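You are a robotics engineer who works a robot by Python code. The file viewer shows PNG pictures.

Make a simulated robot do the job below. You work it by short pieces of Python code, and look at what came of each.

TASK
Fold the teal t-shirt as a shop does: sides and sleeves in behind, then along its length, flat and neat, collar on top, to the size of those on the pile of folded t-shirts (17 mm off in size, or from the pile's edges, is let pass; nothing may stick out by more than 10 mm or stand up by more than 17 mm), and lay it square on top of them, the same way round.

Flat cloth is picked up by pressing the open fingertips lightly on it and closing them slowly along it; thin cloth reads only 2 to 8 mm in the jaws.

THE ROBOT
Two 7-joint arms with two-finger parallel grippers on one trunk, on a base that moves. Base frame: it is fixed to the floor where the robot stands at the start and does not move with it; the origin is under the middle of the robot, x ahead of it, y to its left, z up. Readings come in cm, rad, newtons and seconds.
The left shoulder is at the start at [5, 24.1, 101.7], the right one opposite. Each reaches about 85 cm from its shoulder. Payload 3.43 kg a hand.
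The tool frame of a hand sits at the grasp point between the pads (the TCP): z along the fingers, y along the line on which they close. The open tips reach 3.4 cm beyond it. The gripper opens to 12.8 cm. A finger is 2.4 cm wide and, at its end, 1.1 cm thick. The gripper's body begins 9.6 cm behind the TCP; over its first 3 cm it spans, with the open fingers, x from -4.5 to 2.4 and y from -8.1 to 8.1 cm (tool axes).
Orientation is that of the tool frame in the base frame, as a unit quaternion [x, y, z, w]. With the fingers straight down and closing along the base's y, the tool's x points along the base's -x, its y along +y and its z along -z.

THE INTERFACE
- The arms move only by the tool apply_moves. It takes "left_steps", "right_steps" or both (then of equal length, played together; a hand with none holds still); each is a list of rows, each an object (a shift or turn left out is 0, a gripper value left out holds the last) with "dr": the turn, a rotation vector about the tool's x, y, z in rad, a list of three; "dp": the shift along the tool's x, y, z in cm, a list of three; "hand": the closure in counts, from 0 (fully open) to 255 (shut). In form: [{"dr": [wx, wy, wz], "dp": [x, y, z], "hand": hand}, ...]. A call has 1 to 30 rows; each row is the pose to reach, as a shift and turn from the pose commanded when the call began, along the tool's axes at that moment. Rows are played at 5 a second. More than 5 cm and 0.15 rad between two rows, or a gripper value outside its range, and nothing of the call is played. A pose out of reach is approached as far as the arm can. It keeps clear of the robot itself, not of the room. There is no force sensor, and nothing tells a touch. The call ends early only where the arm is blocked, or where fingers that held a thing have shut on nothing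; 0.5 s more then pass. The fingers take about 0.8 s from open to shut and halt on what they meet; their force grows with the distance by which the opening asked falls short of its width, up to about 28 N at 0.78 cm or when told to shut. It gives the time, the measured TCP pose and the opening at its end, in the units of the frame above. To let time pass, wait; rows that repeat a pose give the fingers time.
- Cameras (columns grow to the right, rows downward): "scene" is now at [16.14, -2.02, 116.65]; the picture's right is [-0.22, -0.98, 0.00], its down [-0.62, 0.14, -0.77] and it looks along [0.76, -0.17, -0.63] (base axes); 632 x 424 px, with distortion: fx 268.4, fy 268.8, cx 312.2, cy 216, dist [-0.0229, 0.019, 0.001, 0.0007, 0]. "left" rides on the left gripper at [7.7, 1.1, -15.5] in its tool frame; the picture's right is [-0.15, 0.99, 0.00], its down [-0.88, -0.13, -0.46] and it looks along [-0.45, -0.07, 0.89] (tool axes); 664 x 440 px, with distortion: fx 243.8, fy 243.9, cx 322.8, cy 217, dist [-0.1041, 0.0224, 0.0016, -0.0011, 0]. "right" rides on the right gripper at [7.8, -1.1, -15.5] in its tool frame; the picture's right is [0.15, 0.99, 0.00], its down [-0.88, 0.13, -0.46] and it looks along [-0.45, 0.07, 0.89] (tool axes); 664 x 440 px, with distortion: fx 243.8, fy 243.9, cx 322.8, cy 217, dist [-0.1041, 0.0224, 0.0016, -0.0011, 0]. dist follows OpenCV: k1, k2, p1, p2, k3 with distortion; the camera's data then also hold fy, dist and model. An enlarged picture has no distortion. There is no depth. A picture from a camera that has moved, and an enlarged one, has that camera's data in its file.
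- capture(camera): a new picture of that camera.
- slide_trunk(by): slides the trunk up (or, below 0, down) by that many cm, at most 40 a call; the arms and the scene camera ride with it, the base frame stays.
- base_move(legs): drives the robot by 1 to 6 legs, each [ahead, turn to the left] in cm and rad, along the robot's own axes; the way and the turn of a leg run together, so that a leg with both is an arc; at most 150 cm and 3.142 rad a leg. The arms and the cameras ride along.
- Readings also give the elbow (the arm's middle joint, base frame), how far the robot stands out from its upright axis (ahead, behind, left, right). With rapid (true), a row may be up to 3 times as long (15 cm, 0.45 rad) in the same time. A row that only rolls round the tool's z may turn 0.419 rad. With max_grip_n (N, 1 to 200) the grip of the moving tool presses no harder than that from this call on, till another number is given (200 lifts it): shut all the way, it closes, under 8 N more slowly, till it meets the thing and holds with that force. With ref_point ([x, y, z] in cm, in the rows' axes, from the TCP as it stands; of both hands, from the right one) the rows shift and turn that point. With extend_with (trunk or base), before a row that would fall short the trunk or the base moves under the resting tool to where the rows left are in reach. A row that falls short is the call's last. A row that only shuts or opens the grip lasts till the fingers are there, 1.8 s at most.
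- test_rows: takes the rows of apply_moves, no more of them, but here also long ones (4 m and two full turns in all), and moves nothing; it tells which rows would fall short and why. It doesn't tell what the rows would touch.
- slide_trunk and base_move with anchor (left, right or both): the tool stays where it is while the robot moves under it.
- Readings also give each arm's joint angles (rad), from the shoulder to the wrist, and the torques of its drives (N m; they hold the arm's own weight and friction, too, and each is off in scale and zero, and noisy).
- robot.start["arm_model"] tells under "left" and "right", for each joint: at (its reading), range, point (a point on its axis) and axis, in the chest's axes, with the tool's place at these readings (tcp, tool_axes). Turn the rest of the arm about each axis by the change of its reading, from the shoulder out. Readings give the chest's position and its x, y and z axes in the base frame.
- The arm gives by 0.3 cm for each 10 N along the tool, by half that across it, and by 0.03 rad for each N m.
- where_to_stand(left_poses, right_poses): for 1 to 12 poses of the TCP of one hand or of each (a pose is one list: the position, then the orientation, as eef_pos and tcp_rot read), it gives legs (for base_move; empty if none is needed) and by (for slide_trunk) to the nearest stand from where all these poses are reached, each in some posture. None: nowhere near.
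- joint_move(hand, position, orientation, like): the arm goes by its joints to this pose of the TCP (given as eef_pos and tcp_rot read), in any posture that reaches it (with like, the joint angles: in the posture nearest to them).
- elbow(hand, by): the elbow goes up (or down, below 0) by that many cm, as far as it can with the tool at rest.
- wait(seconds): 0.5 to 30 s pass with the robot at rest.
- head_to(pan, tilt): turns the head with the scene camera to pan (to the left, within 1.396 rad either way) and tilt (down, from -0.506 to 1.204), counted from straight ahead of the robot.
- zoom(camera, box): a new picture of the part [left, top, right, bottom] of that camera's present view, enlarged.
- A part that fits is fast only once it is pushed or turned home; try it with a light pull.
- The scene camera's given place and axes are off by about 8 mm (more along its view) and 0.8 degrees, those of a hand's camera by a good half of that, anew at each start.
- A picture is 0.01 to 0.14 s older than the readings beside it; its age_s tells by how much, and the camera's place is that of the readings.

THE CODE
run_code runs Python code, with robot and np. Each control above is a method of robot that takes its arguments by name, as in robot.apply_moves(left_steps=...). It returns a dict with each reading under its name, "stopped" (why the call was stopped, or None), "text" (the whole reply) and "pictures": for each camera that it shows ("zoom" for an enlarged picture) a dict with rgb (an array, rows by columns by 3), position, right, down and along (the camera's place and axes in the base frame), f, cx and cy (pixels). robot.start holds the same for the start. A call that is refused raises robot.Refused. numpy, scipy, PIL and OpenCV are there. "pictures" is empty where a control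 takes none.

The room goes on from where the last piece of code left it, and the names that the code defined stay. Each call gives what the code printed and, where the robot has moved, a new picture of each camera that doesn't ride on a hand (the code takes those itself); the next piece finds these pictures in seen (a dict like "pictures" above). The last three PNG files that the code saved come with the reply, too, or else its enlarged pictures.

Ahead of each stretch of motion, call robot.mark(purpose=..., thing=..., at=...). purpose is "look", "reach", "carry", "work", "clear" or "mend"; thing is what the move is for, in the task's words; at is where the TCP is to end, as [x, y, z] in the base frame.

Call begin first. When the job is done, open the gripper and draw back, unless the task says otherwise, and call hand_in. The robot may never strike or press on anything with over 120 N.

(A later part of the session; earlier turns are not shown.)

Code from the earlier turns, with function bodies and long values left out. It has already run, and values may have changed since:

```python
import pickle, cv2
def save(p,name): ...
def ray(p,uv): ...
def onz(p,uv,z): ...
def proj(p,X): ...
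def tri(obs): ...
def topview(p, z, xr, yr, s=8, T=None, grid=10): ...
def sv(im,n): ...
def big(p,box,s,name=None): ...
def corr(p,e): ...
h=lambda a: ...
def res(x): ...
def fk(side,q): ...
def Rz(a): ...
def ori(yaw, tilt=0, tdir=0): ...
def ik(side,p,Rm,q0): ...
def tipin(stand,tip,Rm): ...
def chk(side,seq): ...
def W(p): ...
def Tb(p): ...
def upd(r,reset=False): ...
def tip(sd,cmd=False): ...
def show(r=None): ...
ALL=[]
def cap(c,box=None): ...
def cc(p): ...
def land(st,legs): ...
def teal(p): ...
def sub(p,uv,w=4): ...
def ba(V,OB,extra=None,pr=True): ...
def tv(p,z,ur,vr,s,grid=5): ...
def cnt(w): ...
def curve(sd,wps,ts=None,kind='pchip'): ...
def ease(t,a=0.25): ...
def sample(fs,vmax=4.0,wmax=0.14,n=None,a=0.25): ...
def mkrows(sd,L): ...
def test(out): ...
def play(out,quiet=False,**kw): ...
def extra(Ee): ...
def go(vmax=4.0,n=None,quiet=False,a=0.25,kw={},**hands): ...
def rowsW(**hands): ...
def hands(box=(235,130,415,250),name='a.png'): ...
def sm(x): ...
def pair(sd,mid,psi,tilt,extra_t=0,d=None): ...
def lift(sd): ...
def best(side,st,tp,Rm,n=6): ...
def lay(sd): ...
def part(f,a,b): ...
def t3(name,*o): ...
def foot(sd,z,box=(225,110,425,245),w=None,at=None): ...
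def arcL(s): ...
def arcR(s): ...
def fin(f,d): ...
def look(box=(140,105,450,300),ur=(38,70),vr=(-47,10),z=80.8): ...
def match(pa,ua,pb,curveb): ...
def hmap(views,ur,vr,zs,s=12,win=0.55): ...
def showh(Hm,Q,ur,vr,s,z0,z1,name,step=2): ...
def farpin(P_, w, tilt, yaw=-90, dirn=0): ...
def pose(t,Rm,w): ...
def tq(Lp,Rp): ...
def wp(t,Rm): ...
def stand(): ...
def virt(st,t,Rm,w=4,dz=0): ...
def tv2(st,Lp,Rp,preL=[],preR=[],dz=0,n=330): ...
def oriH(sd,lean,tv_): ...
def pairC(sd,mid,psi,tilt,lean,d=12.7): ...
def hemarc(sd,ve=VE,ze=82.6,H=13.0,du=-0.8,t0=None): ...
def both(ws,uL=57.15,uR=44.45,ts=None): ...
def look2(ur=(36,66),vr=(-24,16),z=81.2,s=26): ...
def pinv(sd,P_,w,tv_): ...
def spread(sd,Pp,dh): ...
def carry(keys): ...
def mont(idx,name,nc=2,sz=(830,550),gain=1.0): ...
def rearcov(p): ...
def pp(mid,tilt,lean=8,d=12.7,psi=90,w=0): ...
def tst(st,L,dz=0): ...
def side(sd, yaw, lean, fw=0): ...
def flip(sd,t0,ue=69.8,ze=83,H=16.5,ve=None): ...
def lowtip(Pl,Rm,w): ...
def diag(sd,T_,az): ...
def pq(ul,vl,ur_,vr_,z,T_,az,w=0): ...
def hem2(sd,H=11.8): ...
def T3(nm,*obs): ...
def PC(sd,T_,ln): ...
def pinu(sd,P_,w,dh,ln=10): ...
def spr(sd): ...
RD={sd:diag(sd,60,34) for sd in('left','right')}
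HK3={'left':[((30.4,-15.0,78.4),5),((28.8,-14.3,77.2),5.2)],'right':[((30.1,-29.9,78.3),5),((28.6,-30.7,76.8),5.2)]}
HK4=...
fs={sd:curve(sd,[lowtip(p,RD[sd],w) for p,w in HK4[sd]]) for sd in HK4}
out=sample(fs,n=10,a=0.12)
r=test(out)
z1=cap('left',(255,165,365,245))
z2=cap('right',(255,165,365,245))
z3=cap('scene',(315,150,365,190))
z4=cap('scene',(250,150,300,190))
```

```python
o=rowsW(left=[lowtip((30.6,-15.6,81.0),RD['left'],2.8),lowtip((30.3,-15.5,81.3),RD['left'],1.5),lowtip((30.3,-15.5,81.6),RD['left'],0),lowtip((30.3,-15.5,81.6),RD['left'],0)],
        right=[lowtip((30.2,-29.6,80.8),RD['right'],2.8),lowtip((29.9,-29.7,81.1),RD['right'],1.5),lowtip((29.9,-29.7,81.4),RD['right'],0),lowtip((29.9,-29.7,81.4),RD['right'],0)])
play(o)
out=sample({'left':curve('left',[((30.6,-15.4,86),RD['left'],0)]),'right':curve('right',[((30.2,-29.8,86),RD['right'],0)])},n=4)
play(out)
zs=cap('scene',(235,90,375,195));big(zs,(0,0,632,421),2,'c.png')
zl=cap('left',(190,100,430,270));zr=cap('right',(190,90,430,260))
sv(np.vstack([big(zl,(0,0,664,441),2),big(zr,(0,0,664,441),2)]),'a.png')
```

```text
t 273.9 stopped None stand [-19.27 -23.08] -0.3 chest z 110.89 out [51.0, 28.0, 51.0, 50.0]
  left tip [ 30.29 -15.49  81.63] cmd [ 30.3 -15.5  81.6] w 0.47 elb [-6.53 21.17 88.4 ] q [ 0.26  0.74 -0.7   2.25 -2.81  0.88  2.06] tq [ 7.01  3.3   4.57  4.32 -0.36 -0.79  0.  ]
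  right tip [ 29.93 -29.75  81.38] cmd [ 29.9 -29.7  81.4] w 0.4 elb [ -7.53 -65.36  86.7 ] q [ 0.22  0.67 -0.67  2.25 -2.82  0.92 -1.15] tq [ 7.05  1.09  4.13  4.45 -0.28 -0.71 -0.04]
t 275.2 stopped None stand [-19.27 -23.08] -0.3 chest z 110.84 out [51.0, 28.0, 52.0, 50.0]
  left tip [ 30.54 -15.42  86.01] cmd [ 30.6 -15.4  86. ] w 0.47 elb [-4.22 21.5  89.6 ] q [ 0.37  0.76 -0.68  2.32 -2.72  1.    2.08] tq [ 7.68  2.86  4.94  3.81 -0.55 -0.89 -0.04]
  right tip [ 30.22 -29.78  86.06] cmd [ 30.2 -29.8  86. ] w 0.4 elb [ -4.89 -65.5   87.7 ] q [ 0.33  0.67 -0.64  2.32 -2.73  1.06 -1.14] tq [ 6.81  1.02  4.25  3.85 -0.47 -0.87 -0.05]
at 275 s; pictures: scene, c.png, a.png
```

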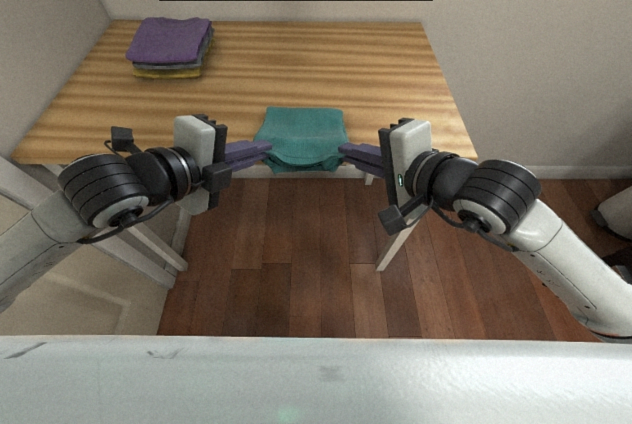

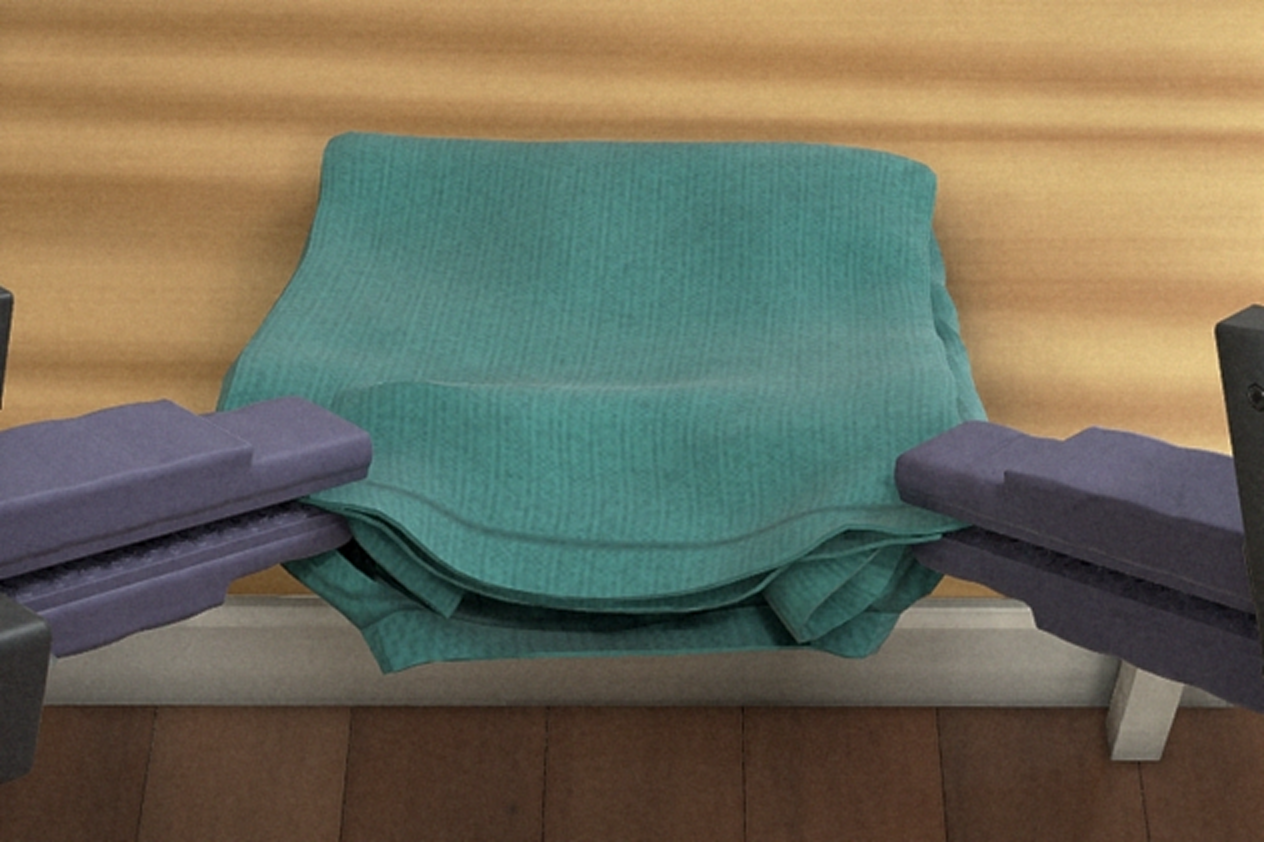

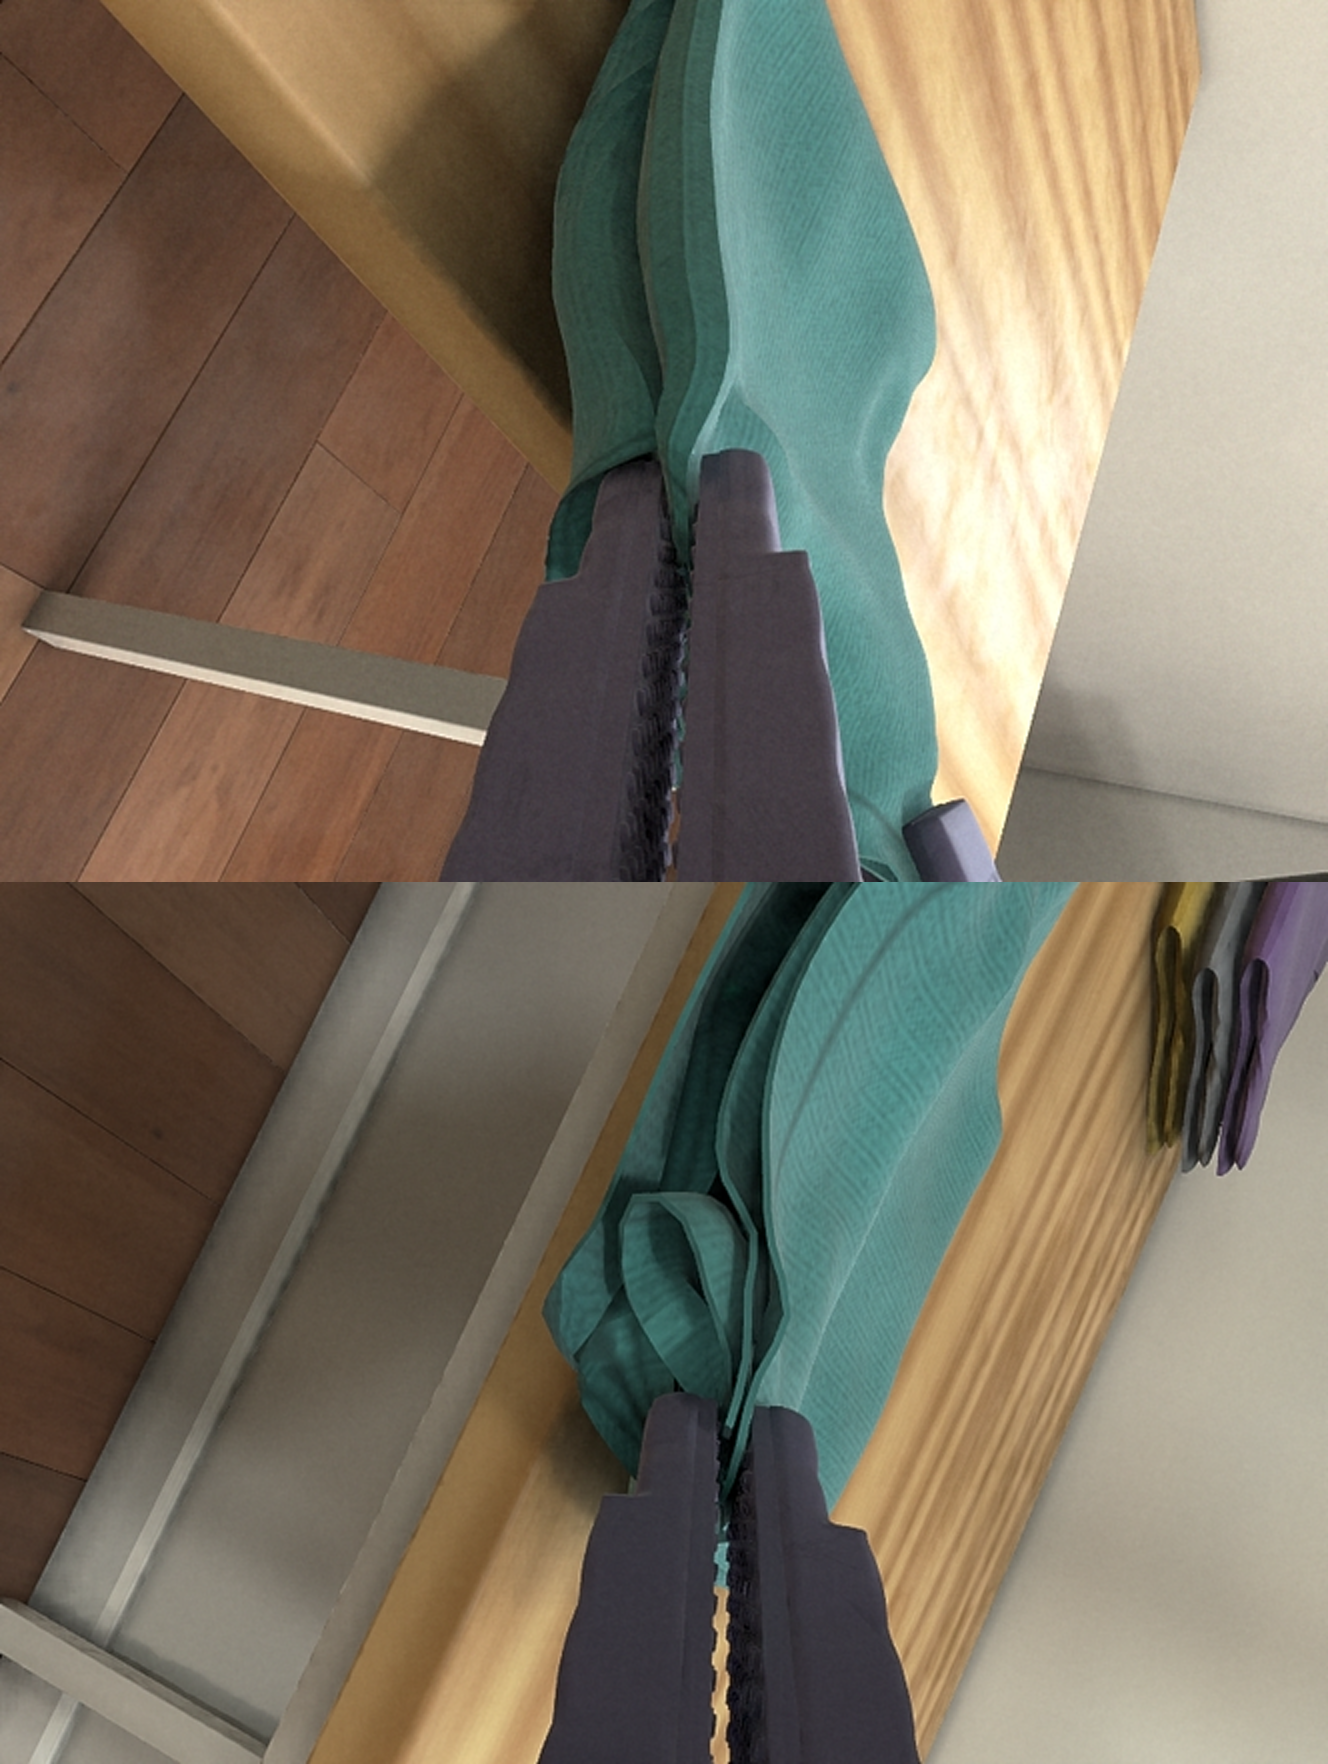

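```python
robot.mark(purpose='mend',thing='hem of the teal t-shirt',at=list(W((26,-22.5,81))))
play(sample({'left':curve('left',[((31.0,-15.5,81.5),RD['left'],0)]),'right':curve('right',[((30.7,-29.7,81.3),RD['right'],0)])},n=4),quiet=True)
HK3={'left':[((30.9,-15.5,80.9),2.5),((29.8,-14.8,79.2),5),((28.6,-14.3,77.4),6.2)],'right':[((30.6,-29.7,80.7),2.5),((29.5,-30.2,79),5),((28.3,-30.7,77.0),6.2)]}
play(rowsW(**{sd:[lowtip(HK3[sd][0][0],RD[sd],2.5)] for sd in HK3}),quiet=True)
play(sample({sd:curve(sd,[lowtip(p,RD[sd],w) for p,w in HK3[sd][1:]]) for sd in HK3},n=5))
zs=cap('scene',(235,100,375,205));big(zs,(0,0,632,421),2,'c.png')
zl=cap('left',(210,100,430,270));zr=cap('right',(210,90,430,260))
sv(np.vstack([big(zl,(0,0,664,441),2),big(zr,(0,0,664,441),2)]),'a.png')
```

```text
t 279.0 stopped None stand [-19.27 -23.08] -0.3 chest z 110.85 out [52.0, 28.0, 52.0, 50.0]
  left tip [ 29.9  -15.19  80.06] cmd [ 29.89 -15.17  80.08] w 6.26 elb [-7.57 21.28 88.2 ] q [ 0.22  0.75 -0.7   2.23 -2.85  0.83  2.06] tq [ 6.93  3.93  4.51  4.98 -0.3  -0.88 -0.01]
  right tip [ 29.56 -29.84  79.68] cmd [ 29.59 -29.83  79.68] w 6.23 elb [ -8.43 -65.42  86.5 ] q [ 0.18  0.67 -0.68  2.23 -2.85  0.87 -1.15] tq [ 6.74  0.53  3.74  4.72 -0.23 -0.71 -0.03]
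at 279 s; pictures: scene, c.png, a.png
```

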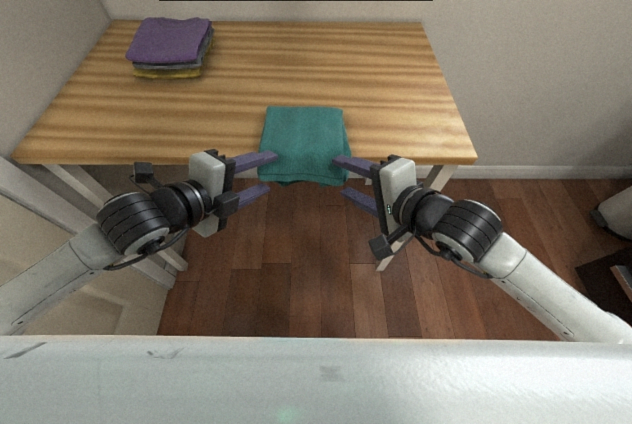

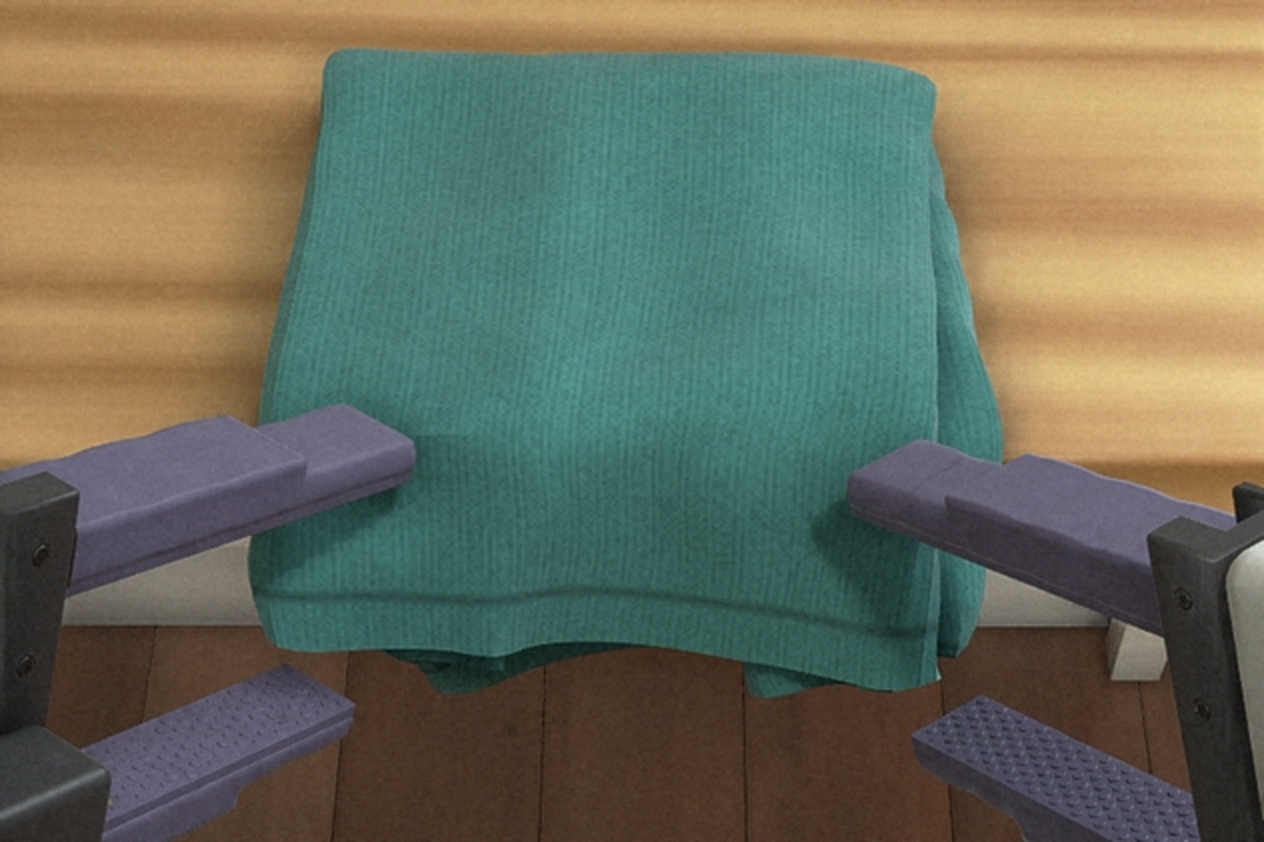

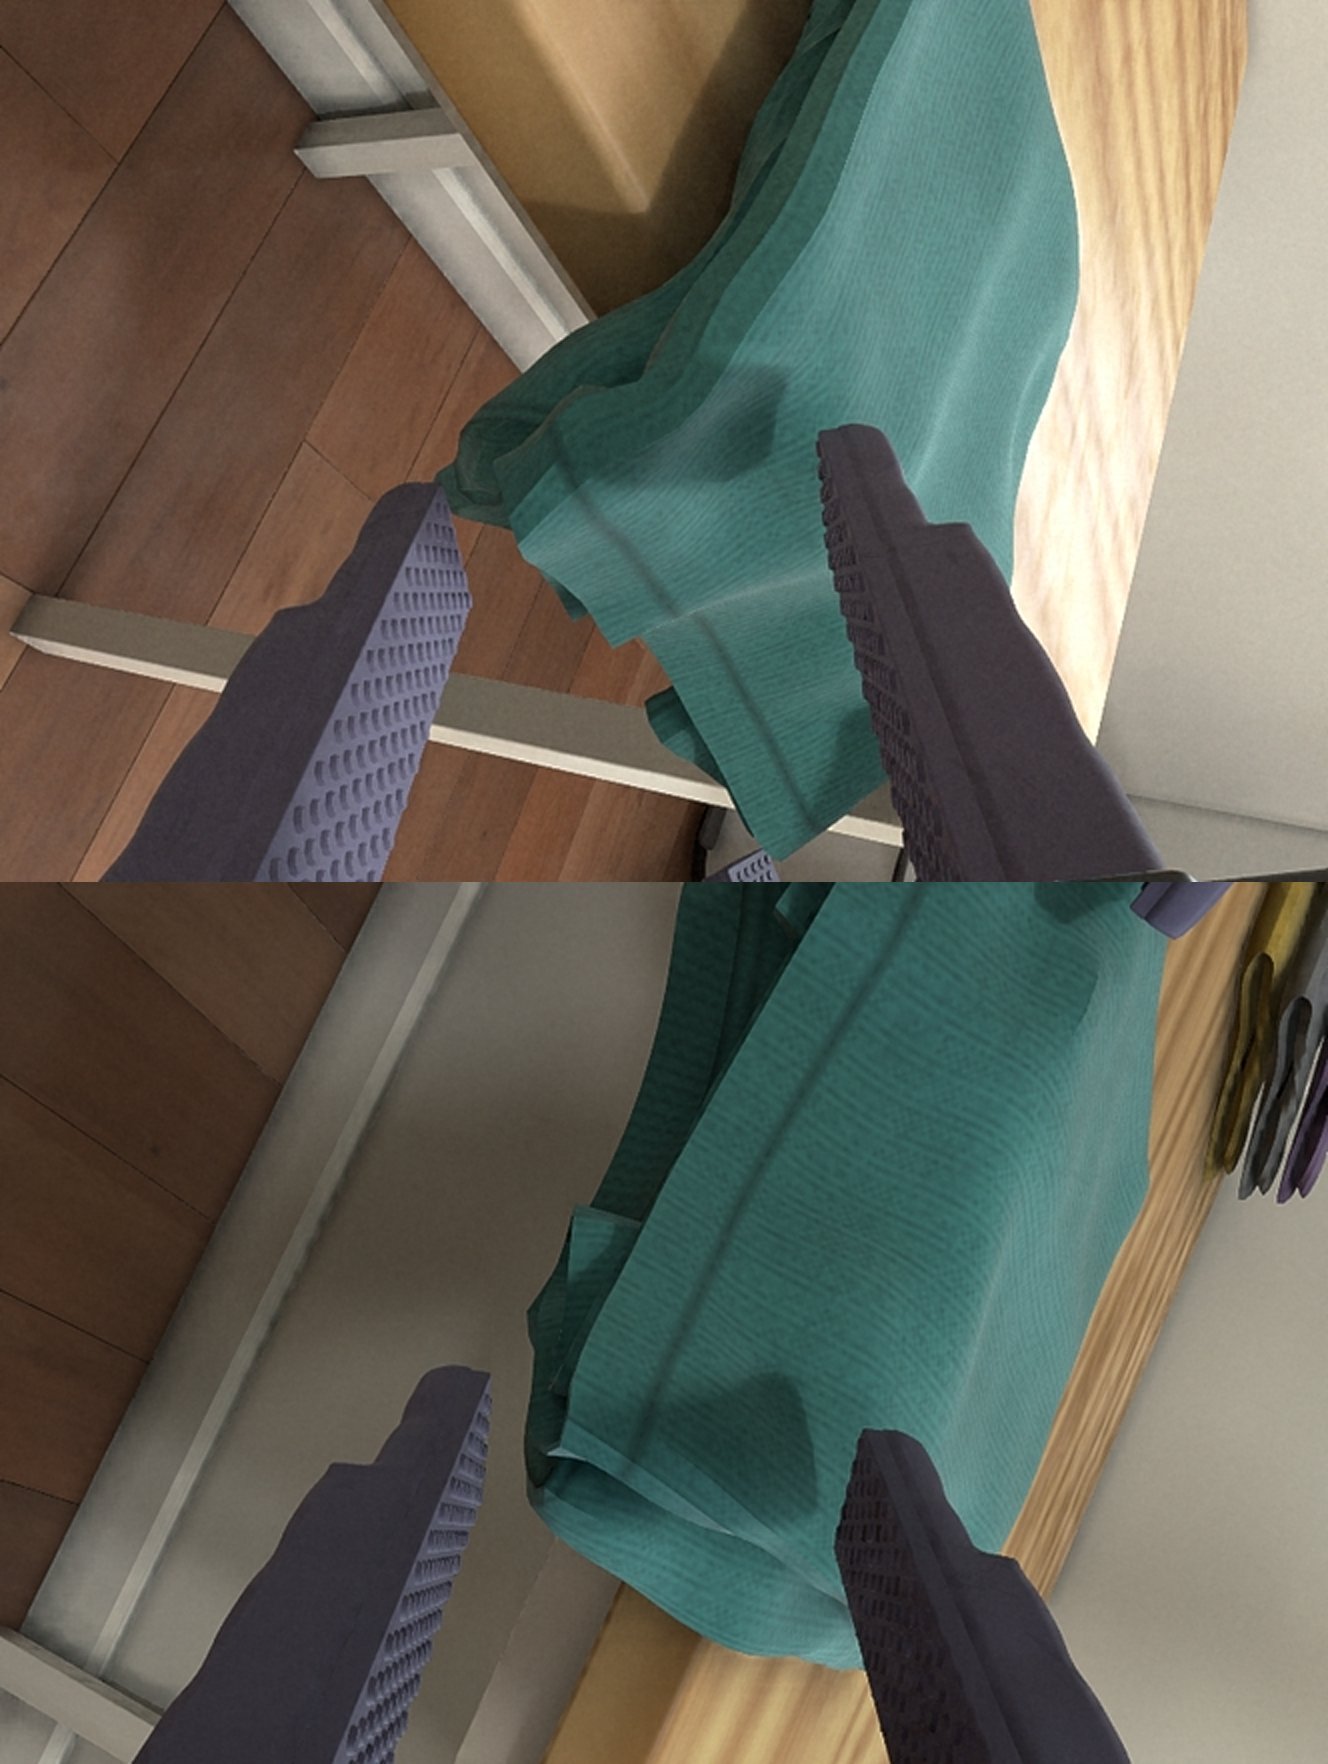

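```python
T3('hemL',(zs,h((275,648))),(zl,h((520,545))))
T3('hemR',(zs,h((938,680))),(zl,h((779,862))),(zr,h((550,568))))
T3('shR',(zs,h((962,652))),(zr,h((540,612))))
T3('flapRin',(zs,h((748,692))),(zl,h((647,705))),(zr,h((575,324))))
T3('flapLin',(zs,h((503,668))),(zl,h((575,617))),(zr,h((777,32))))
T3('hemridge',(zs,h((498,657))),(zl,h((613,646))))
T3('tipL',(zs,h((445,694))),(zl,h((440,478))))
T3('tipR',(zs,h((800,690))),(zr,h((529,430))))
print([Tb(onz(cc(zs),h(q),z)[0]).round(1) for q,z in(((335,50),82),((640,52),82.3),((930,78),82),((262,400),80.8),((250,560),79.5),((1002,440),80.3),((985,590),78.5),((937,420),81.8),((310,200),81.3),((945,200),80.8))])
pl=cap('left');pr=cap('right')
z1=cap('left',(260,150,360,240));z2=cap('right',(260,140,360,230))
sv(np.clip(np.vstack([big(z1,(0,0,664,441),2),big(z2,(0,0,664,441),2)])*1.5,0,255).astype(np.uint8),'a.png')
```

```text
hemL [ 28.32 -13.5   79.2 ] [0.11, 0.11]
hemR [ 28.31 -30.49  77.95] [0.1, 0.16, 0.23]
shR [ 29.45 -31.19  77.65] [0.08, 0.08]
flapRin [ 30.27 -25.65  75.05] [0.23, 0.06, 0.22]
flapLin [ 29.74 -19.13  76.7 ] [0.23, 0.07, 0.3]
hemridge [ 29.09 -19.    77.84] [0.08, 0.08]
tipL [ 31.43 -17.07  73.25] [0.2, 0.2]
tipR [ 30.72 -27.46  74.7 ] [0.51, 0.51]
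[array([ 47.5, -13.7,  82. ]), array([ 47.1, -22.5,  82.3]), array([ 46.5, -30.7,  82. ]), array([ 35.1, -12.7,  80.8]), array([ 30.8, -12.6,  79.5]), array([ 34.4, -32.2,  80.3]), array([ 30.8, -31.7,  78.5]), array([ 33.6, -30.2,  81.8]), array([ 42.1, -13.4,  81.3]), array([ 42.9, -31.1,  80.8])]
at 279 s; pictures: a.png
```

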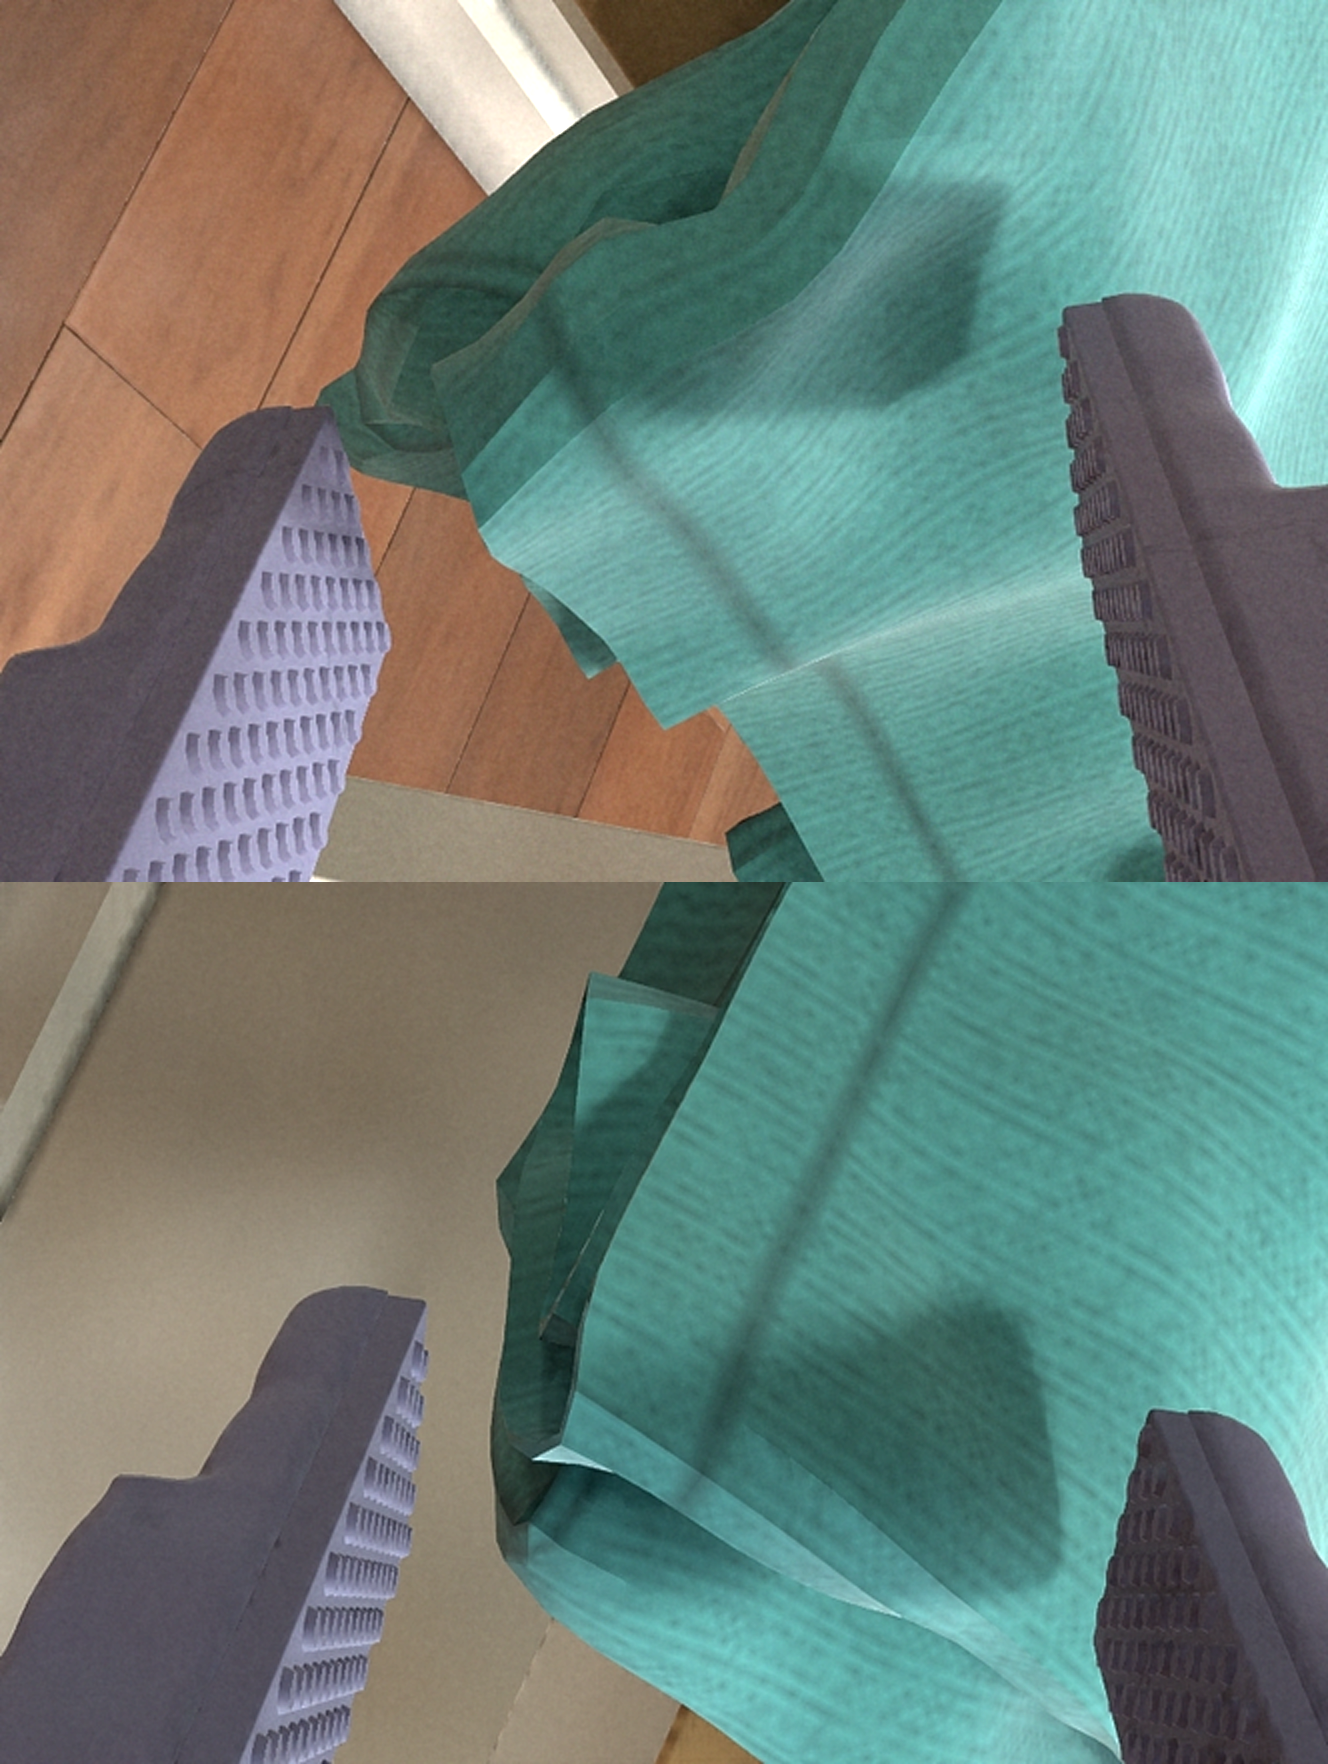

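```python
show()
ps=cap('scene');pl=cap('left');pr=cap('right')
n=len(ALL);print(n)
big(ps,(0,0,632,424),2,'s.png');big(pl,(0,0,664,440),2,'l.png');big(pr,(0,0,664,440),2,'r.png')
```

```text
t 279.0 stopped None stand [-19.27 -23.08] -0.3 chest z 110.85 out [52.0, 28.0, 52.0, 50.0]
  left tip [ 29.9  -15.19  80.06] cmd [ 29.89 -15.17  80.08] w 6.26 elb [-7.57 21.28 88.2 ] q [ 0.22  0.75 -0.7   2.23 -2.85  0.83  2.06] tq [ 6.93  3.93  4.51  4.98 -0.3  -0.88 -0.01]
  right tip [ 29.56 -29.84  79.68] cmd [ 29.59 -29.83  79.68] w 6.23 elb [ -8.43 -65.42  86.5 ] q [ 0.18  0.67 -0.68  2.23 -2.85  0.87 -1.15] tq [ 6.74  0.53  3.74  4.72 -0.23 -0.71 -0.03]
261
at 279 s; pictures: s.png, l.png, r.png
```

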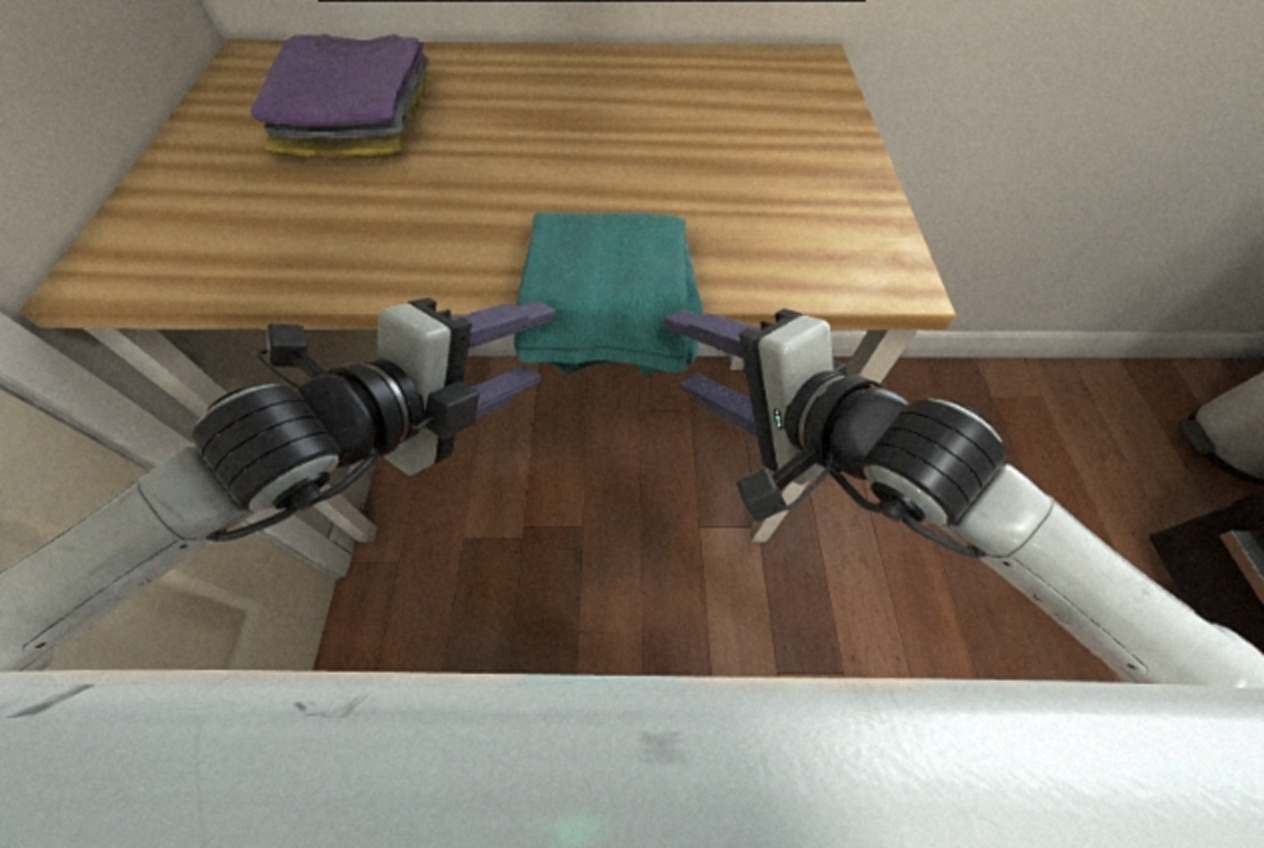

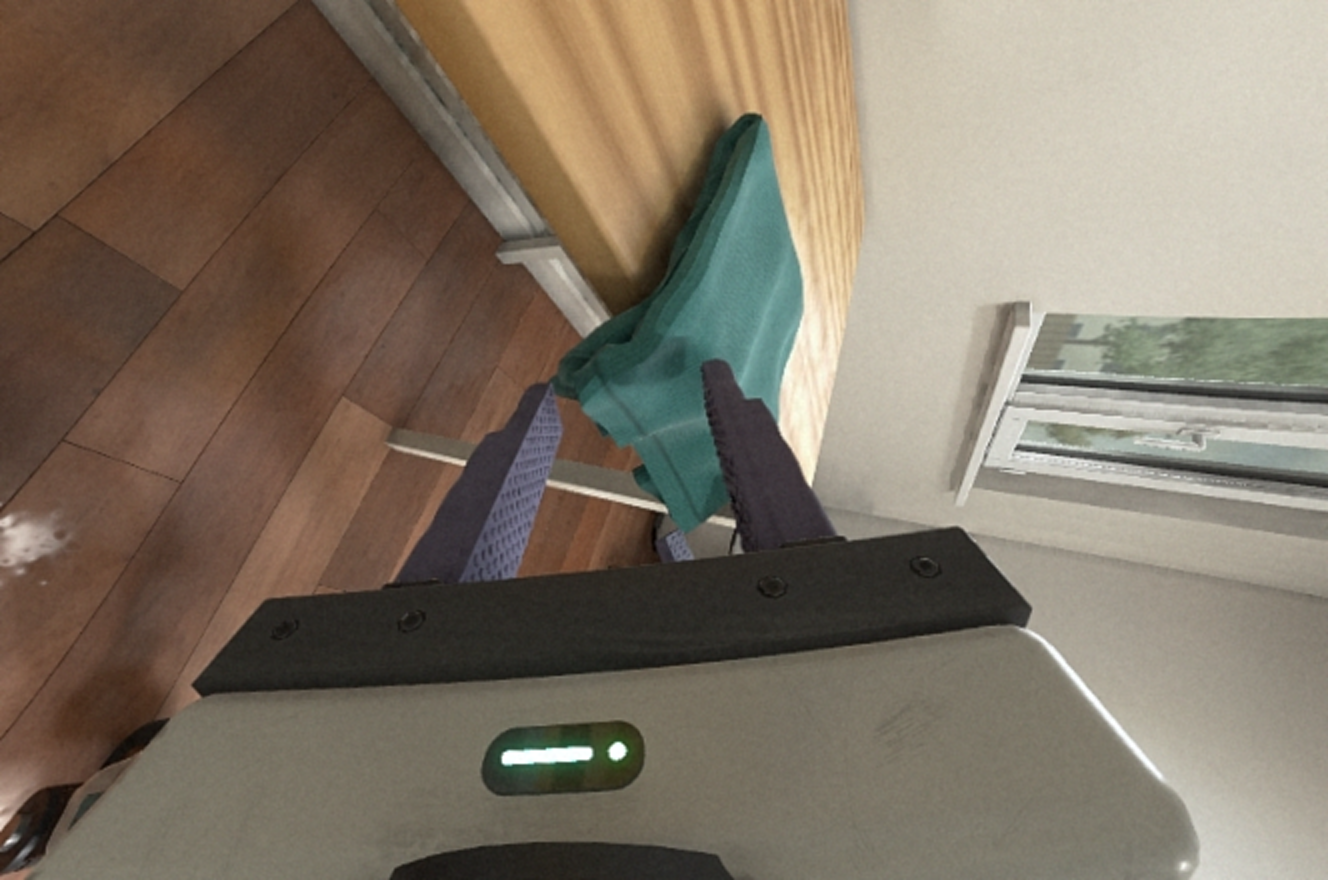

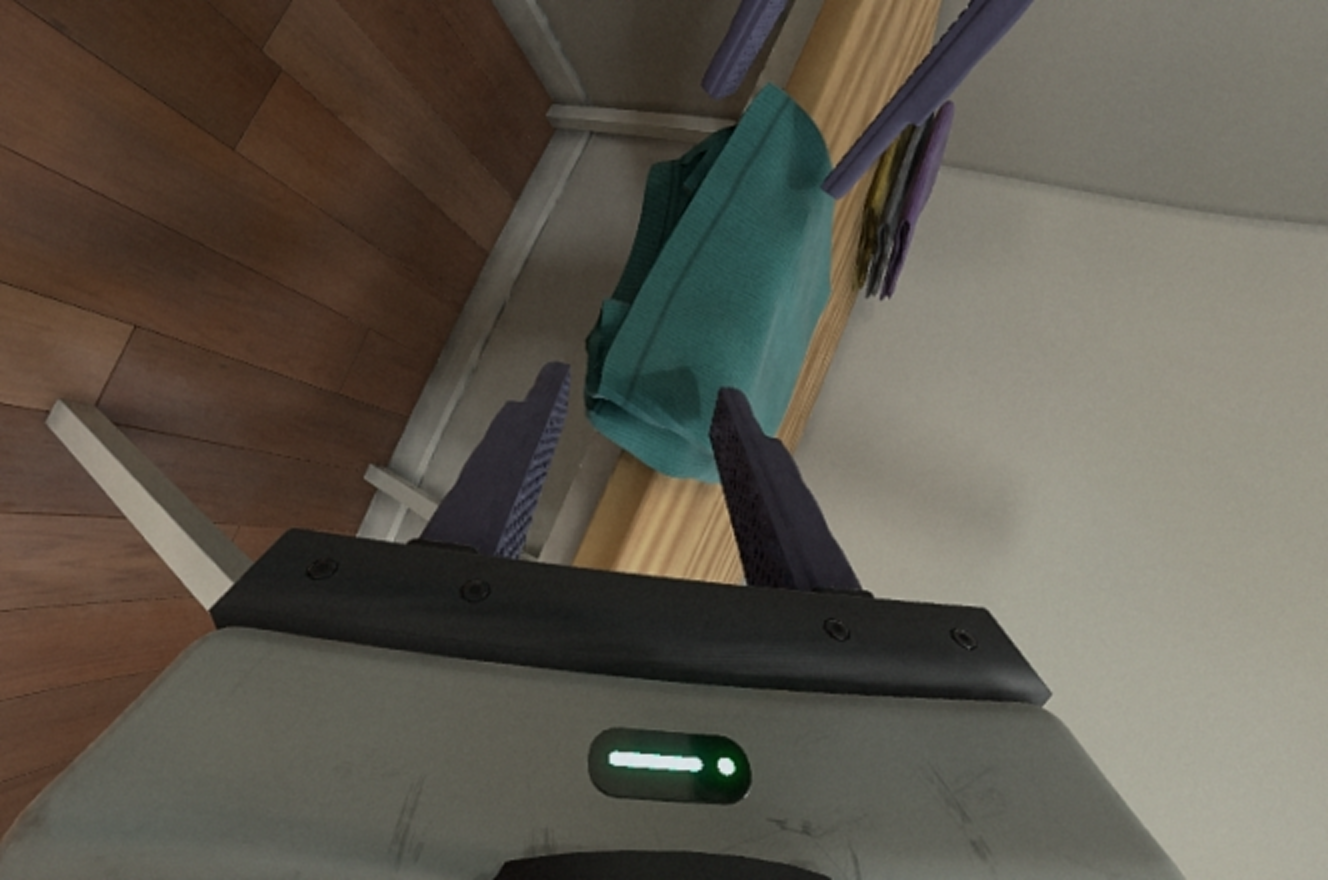

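```python
zr=cap('right',(260,20,440,260));zl=cap('left',(250,110,430,280));zs=cap('scene',(240,90,380,200))
def gain(im,g):return np.clip(im.astype(float)*g,0,255).astype(np.uint8)
for z,nm,g in((zr,'r.png',1.8),(zl,'l.png',1.4),(zs,'s.png',1.4)):
    print(z['rgb'].shape);sv(gain(cv2.resize(z['rgb'],None,fx=2,fy=2,interpolation=cv2.INTER_CUBIC),g),nm)
```

```text
(441, 664, 3)
(441, 664, 3)
(421, 632, 3)
at 279 s; pictures: r.png, l.png, s.png
```

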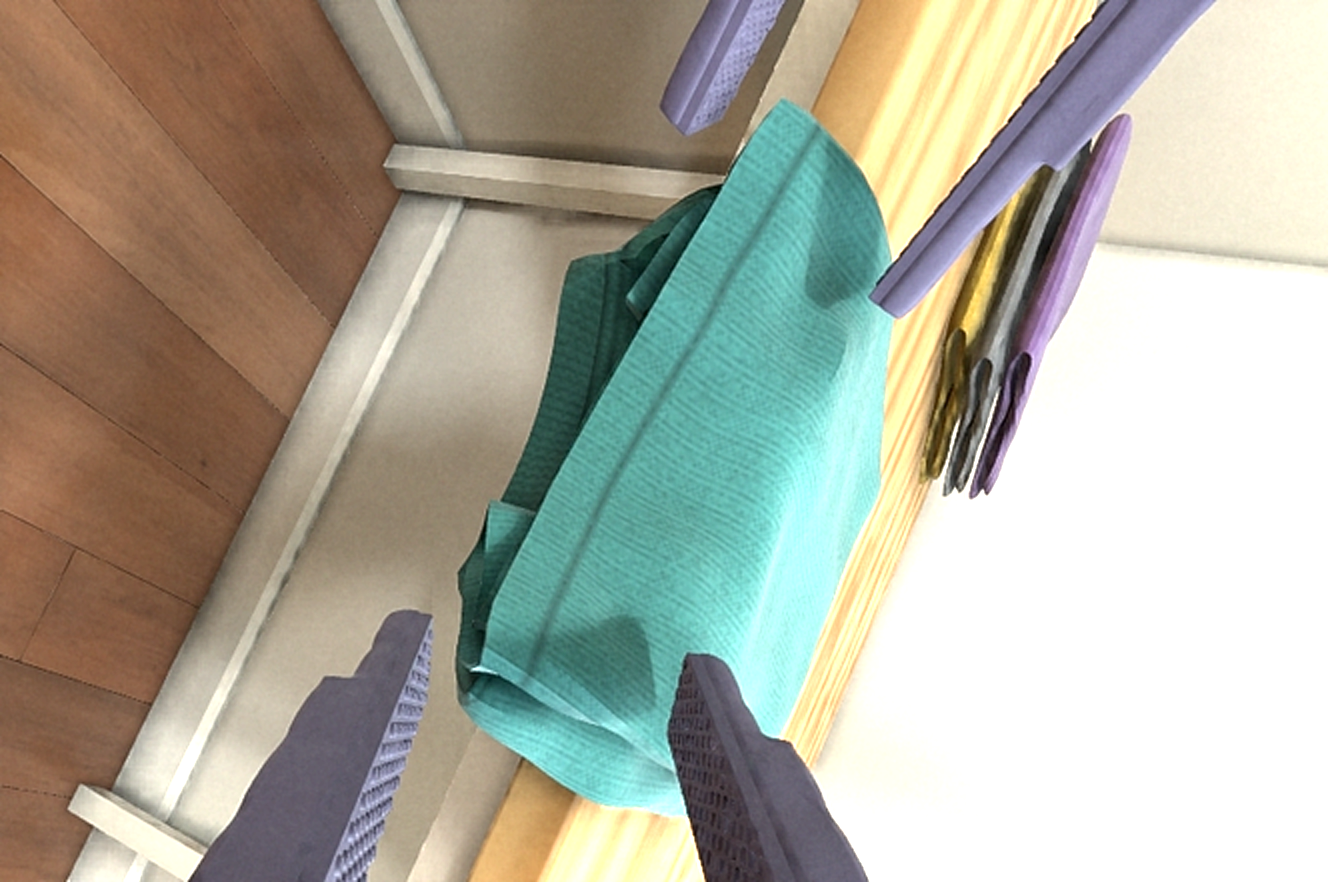

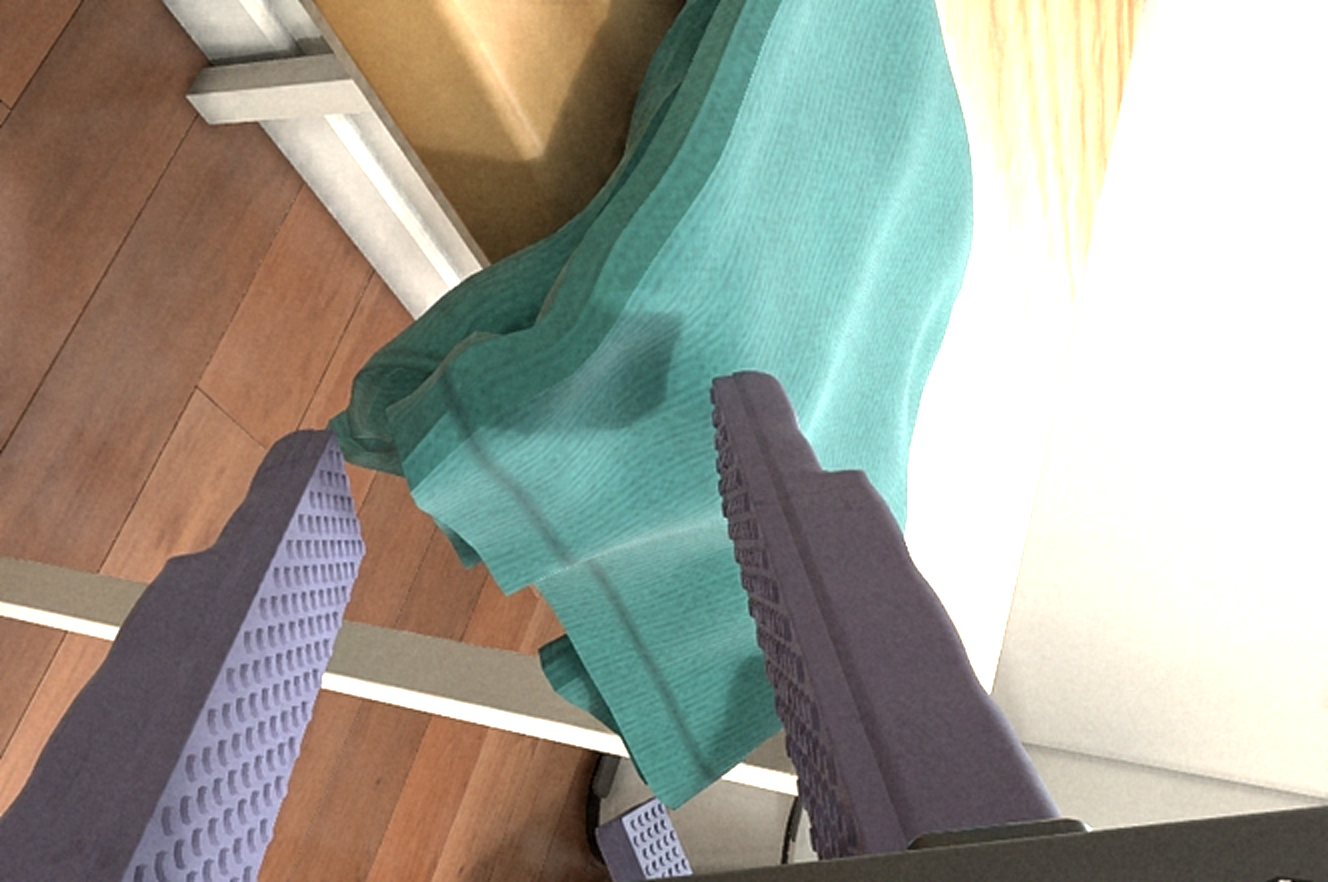

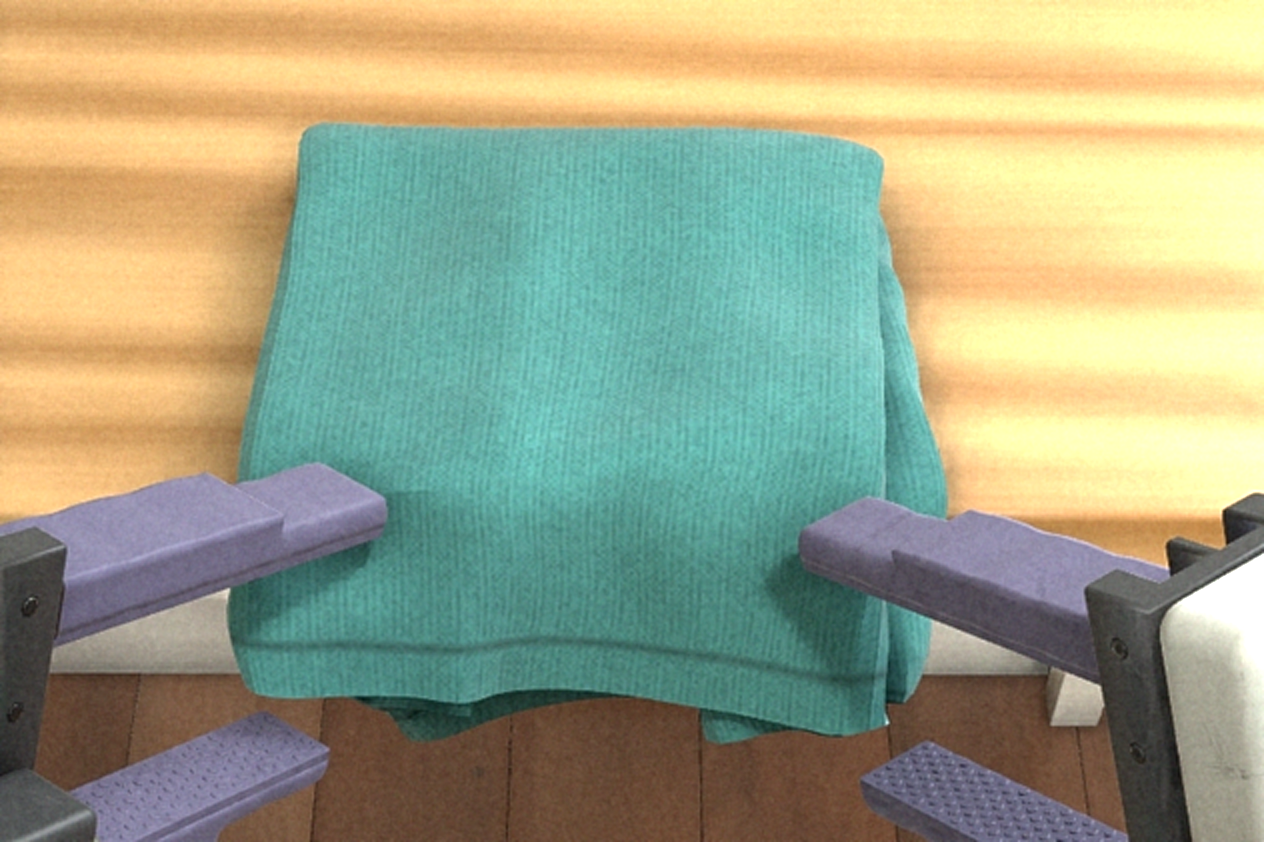

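```python
z1=cap('right',(405,95,485,160));sv(gain(cv2.resize(z1['rgb'],None,fx=2,fy=2,interpolation=cv2.INTER_CUBIC),1.4),'r.png')
# earlier pictures that look at the pile from near by
C=W((78,14,85));L=[]
for i,p in enumerate(ALL):
    d=C-p['position'];dist=np.linalg.norm(d)
    if d@p['along']>0:
        uv=proj(p,C)[0];H_,W_=p['rgb'].shape[:2]
        if 0<uv[0]<W_ and 0<uv[1]<H_:L.append((round(p['f']/dist,1),i,p['cam'],Tb(p['position']).round(0).tolist()))
print(sorted(L)[::-1][:25])
```

```text
[(np.float64(20.0), 136, 'scene', [27.0, -16.0, 123.0]), (np.float64(17.9), 145, 'left', [55.0, 31.0, 106.0]), (np.float64(17.8), 264, 'right', [11.0, -33.0, 88.0]), (np.float64(17.7), 147, 'scene', [27.0, -16.0, 123.0]), (np.float64(15.2), 138, 'left', [71.0, 31.0, 117.0]), (np.float64(14.3), 4, 'scene', [27.0, -24.0, 123.0]), (np.float64(12.5), 146, 'right', [52.0, 12.0, 105.0]), (np.float64(12.0), 137, 'right', [67.0, 12.0, 116.0]), (np.float64(11.4), 151, 'left', [54.0, 21.0, 123.0]), (np.float64(10.0), 153, 'scene', [27.0, -16.0, 123.0]), (np.float64(10.0), 141, 'scene', [27.0, -16.0, 123.0]), (np.float64(10.0), 135, 'scene', [27.0, -16.0, 123.0]), (np.float64(9.0), 152, 'right', [54.0, 3.0, 123.0]), (np.float64(8.8), 5, 'left', [37.0, -20.0, 134.0]), (np.float64(8.0), 129, 'scene', [27.0, -16.0, 123.0]), (np.float64(8.0), 6, 'right', [28.0, -48.0, 128.0]), (np.float64(7.7), 78, 'scene', [29.0, -21.0, 123.0]), (np.float64(7.7), 73, 'scene', [29.0, -21.0, 123.0]), (np.float64(7.7), 69, 'scene', [29.0, -21.0, 123.0]), (np.float64(7.7), 57, 'scene', [29.0, -21.0, 123.0]), (np.float64(7.7), 51, 'scene', [29.0, -21.0, 123.0]), (np.float64(7.7), 48, 'scene', [29.0, -21.0, 123.0]), (np.float64(7.6), 243, 'right', [13.0, -32.0, 91.0]), (np.float64(7.6), 87, 'scene', [29.0, -21.0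, 123.0]), (np.float64(7.6), 83, 'scene', [29.0, -21.0, 123.0])]
at 279 s; pictures: r.png
```

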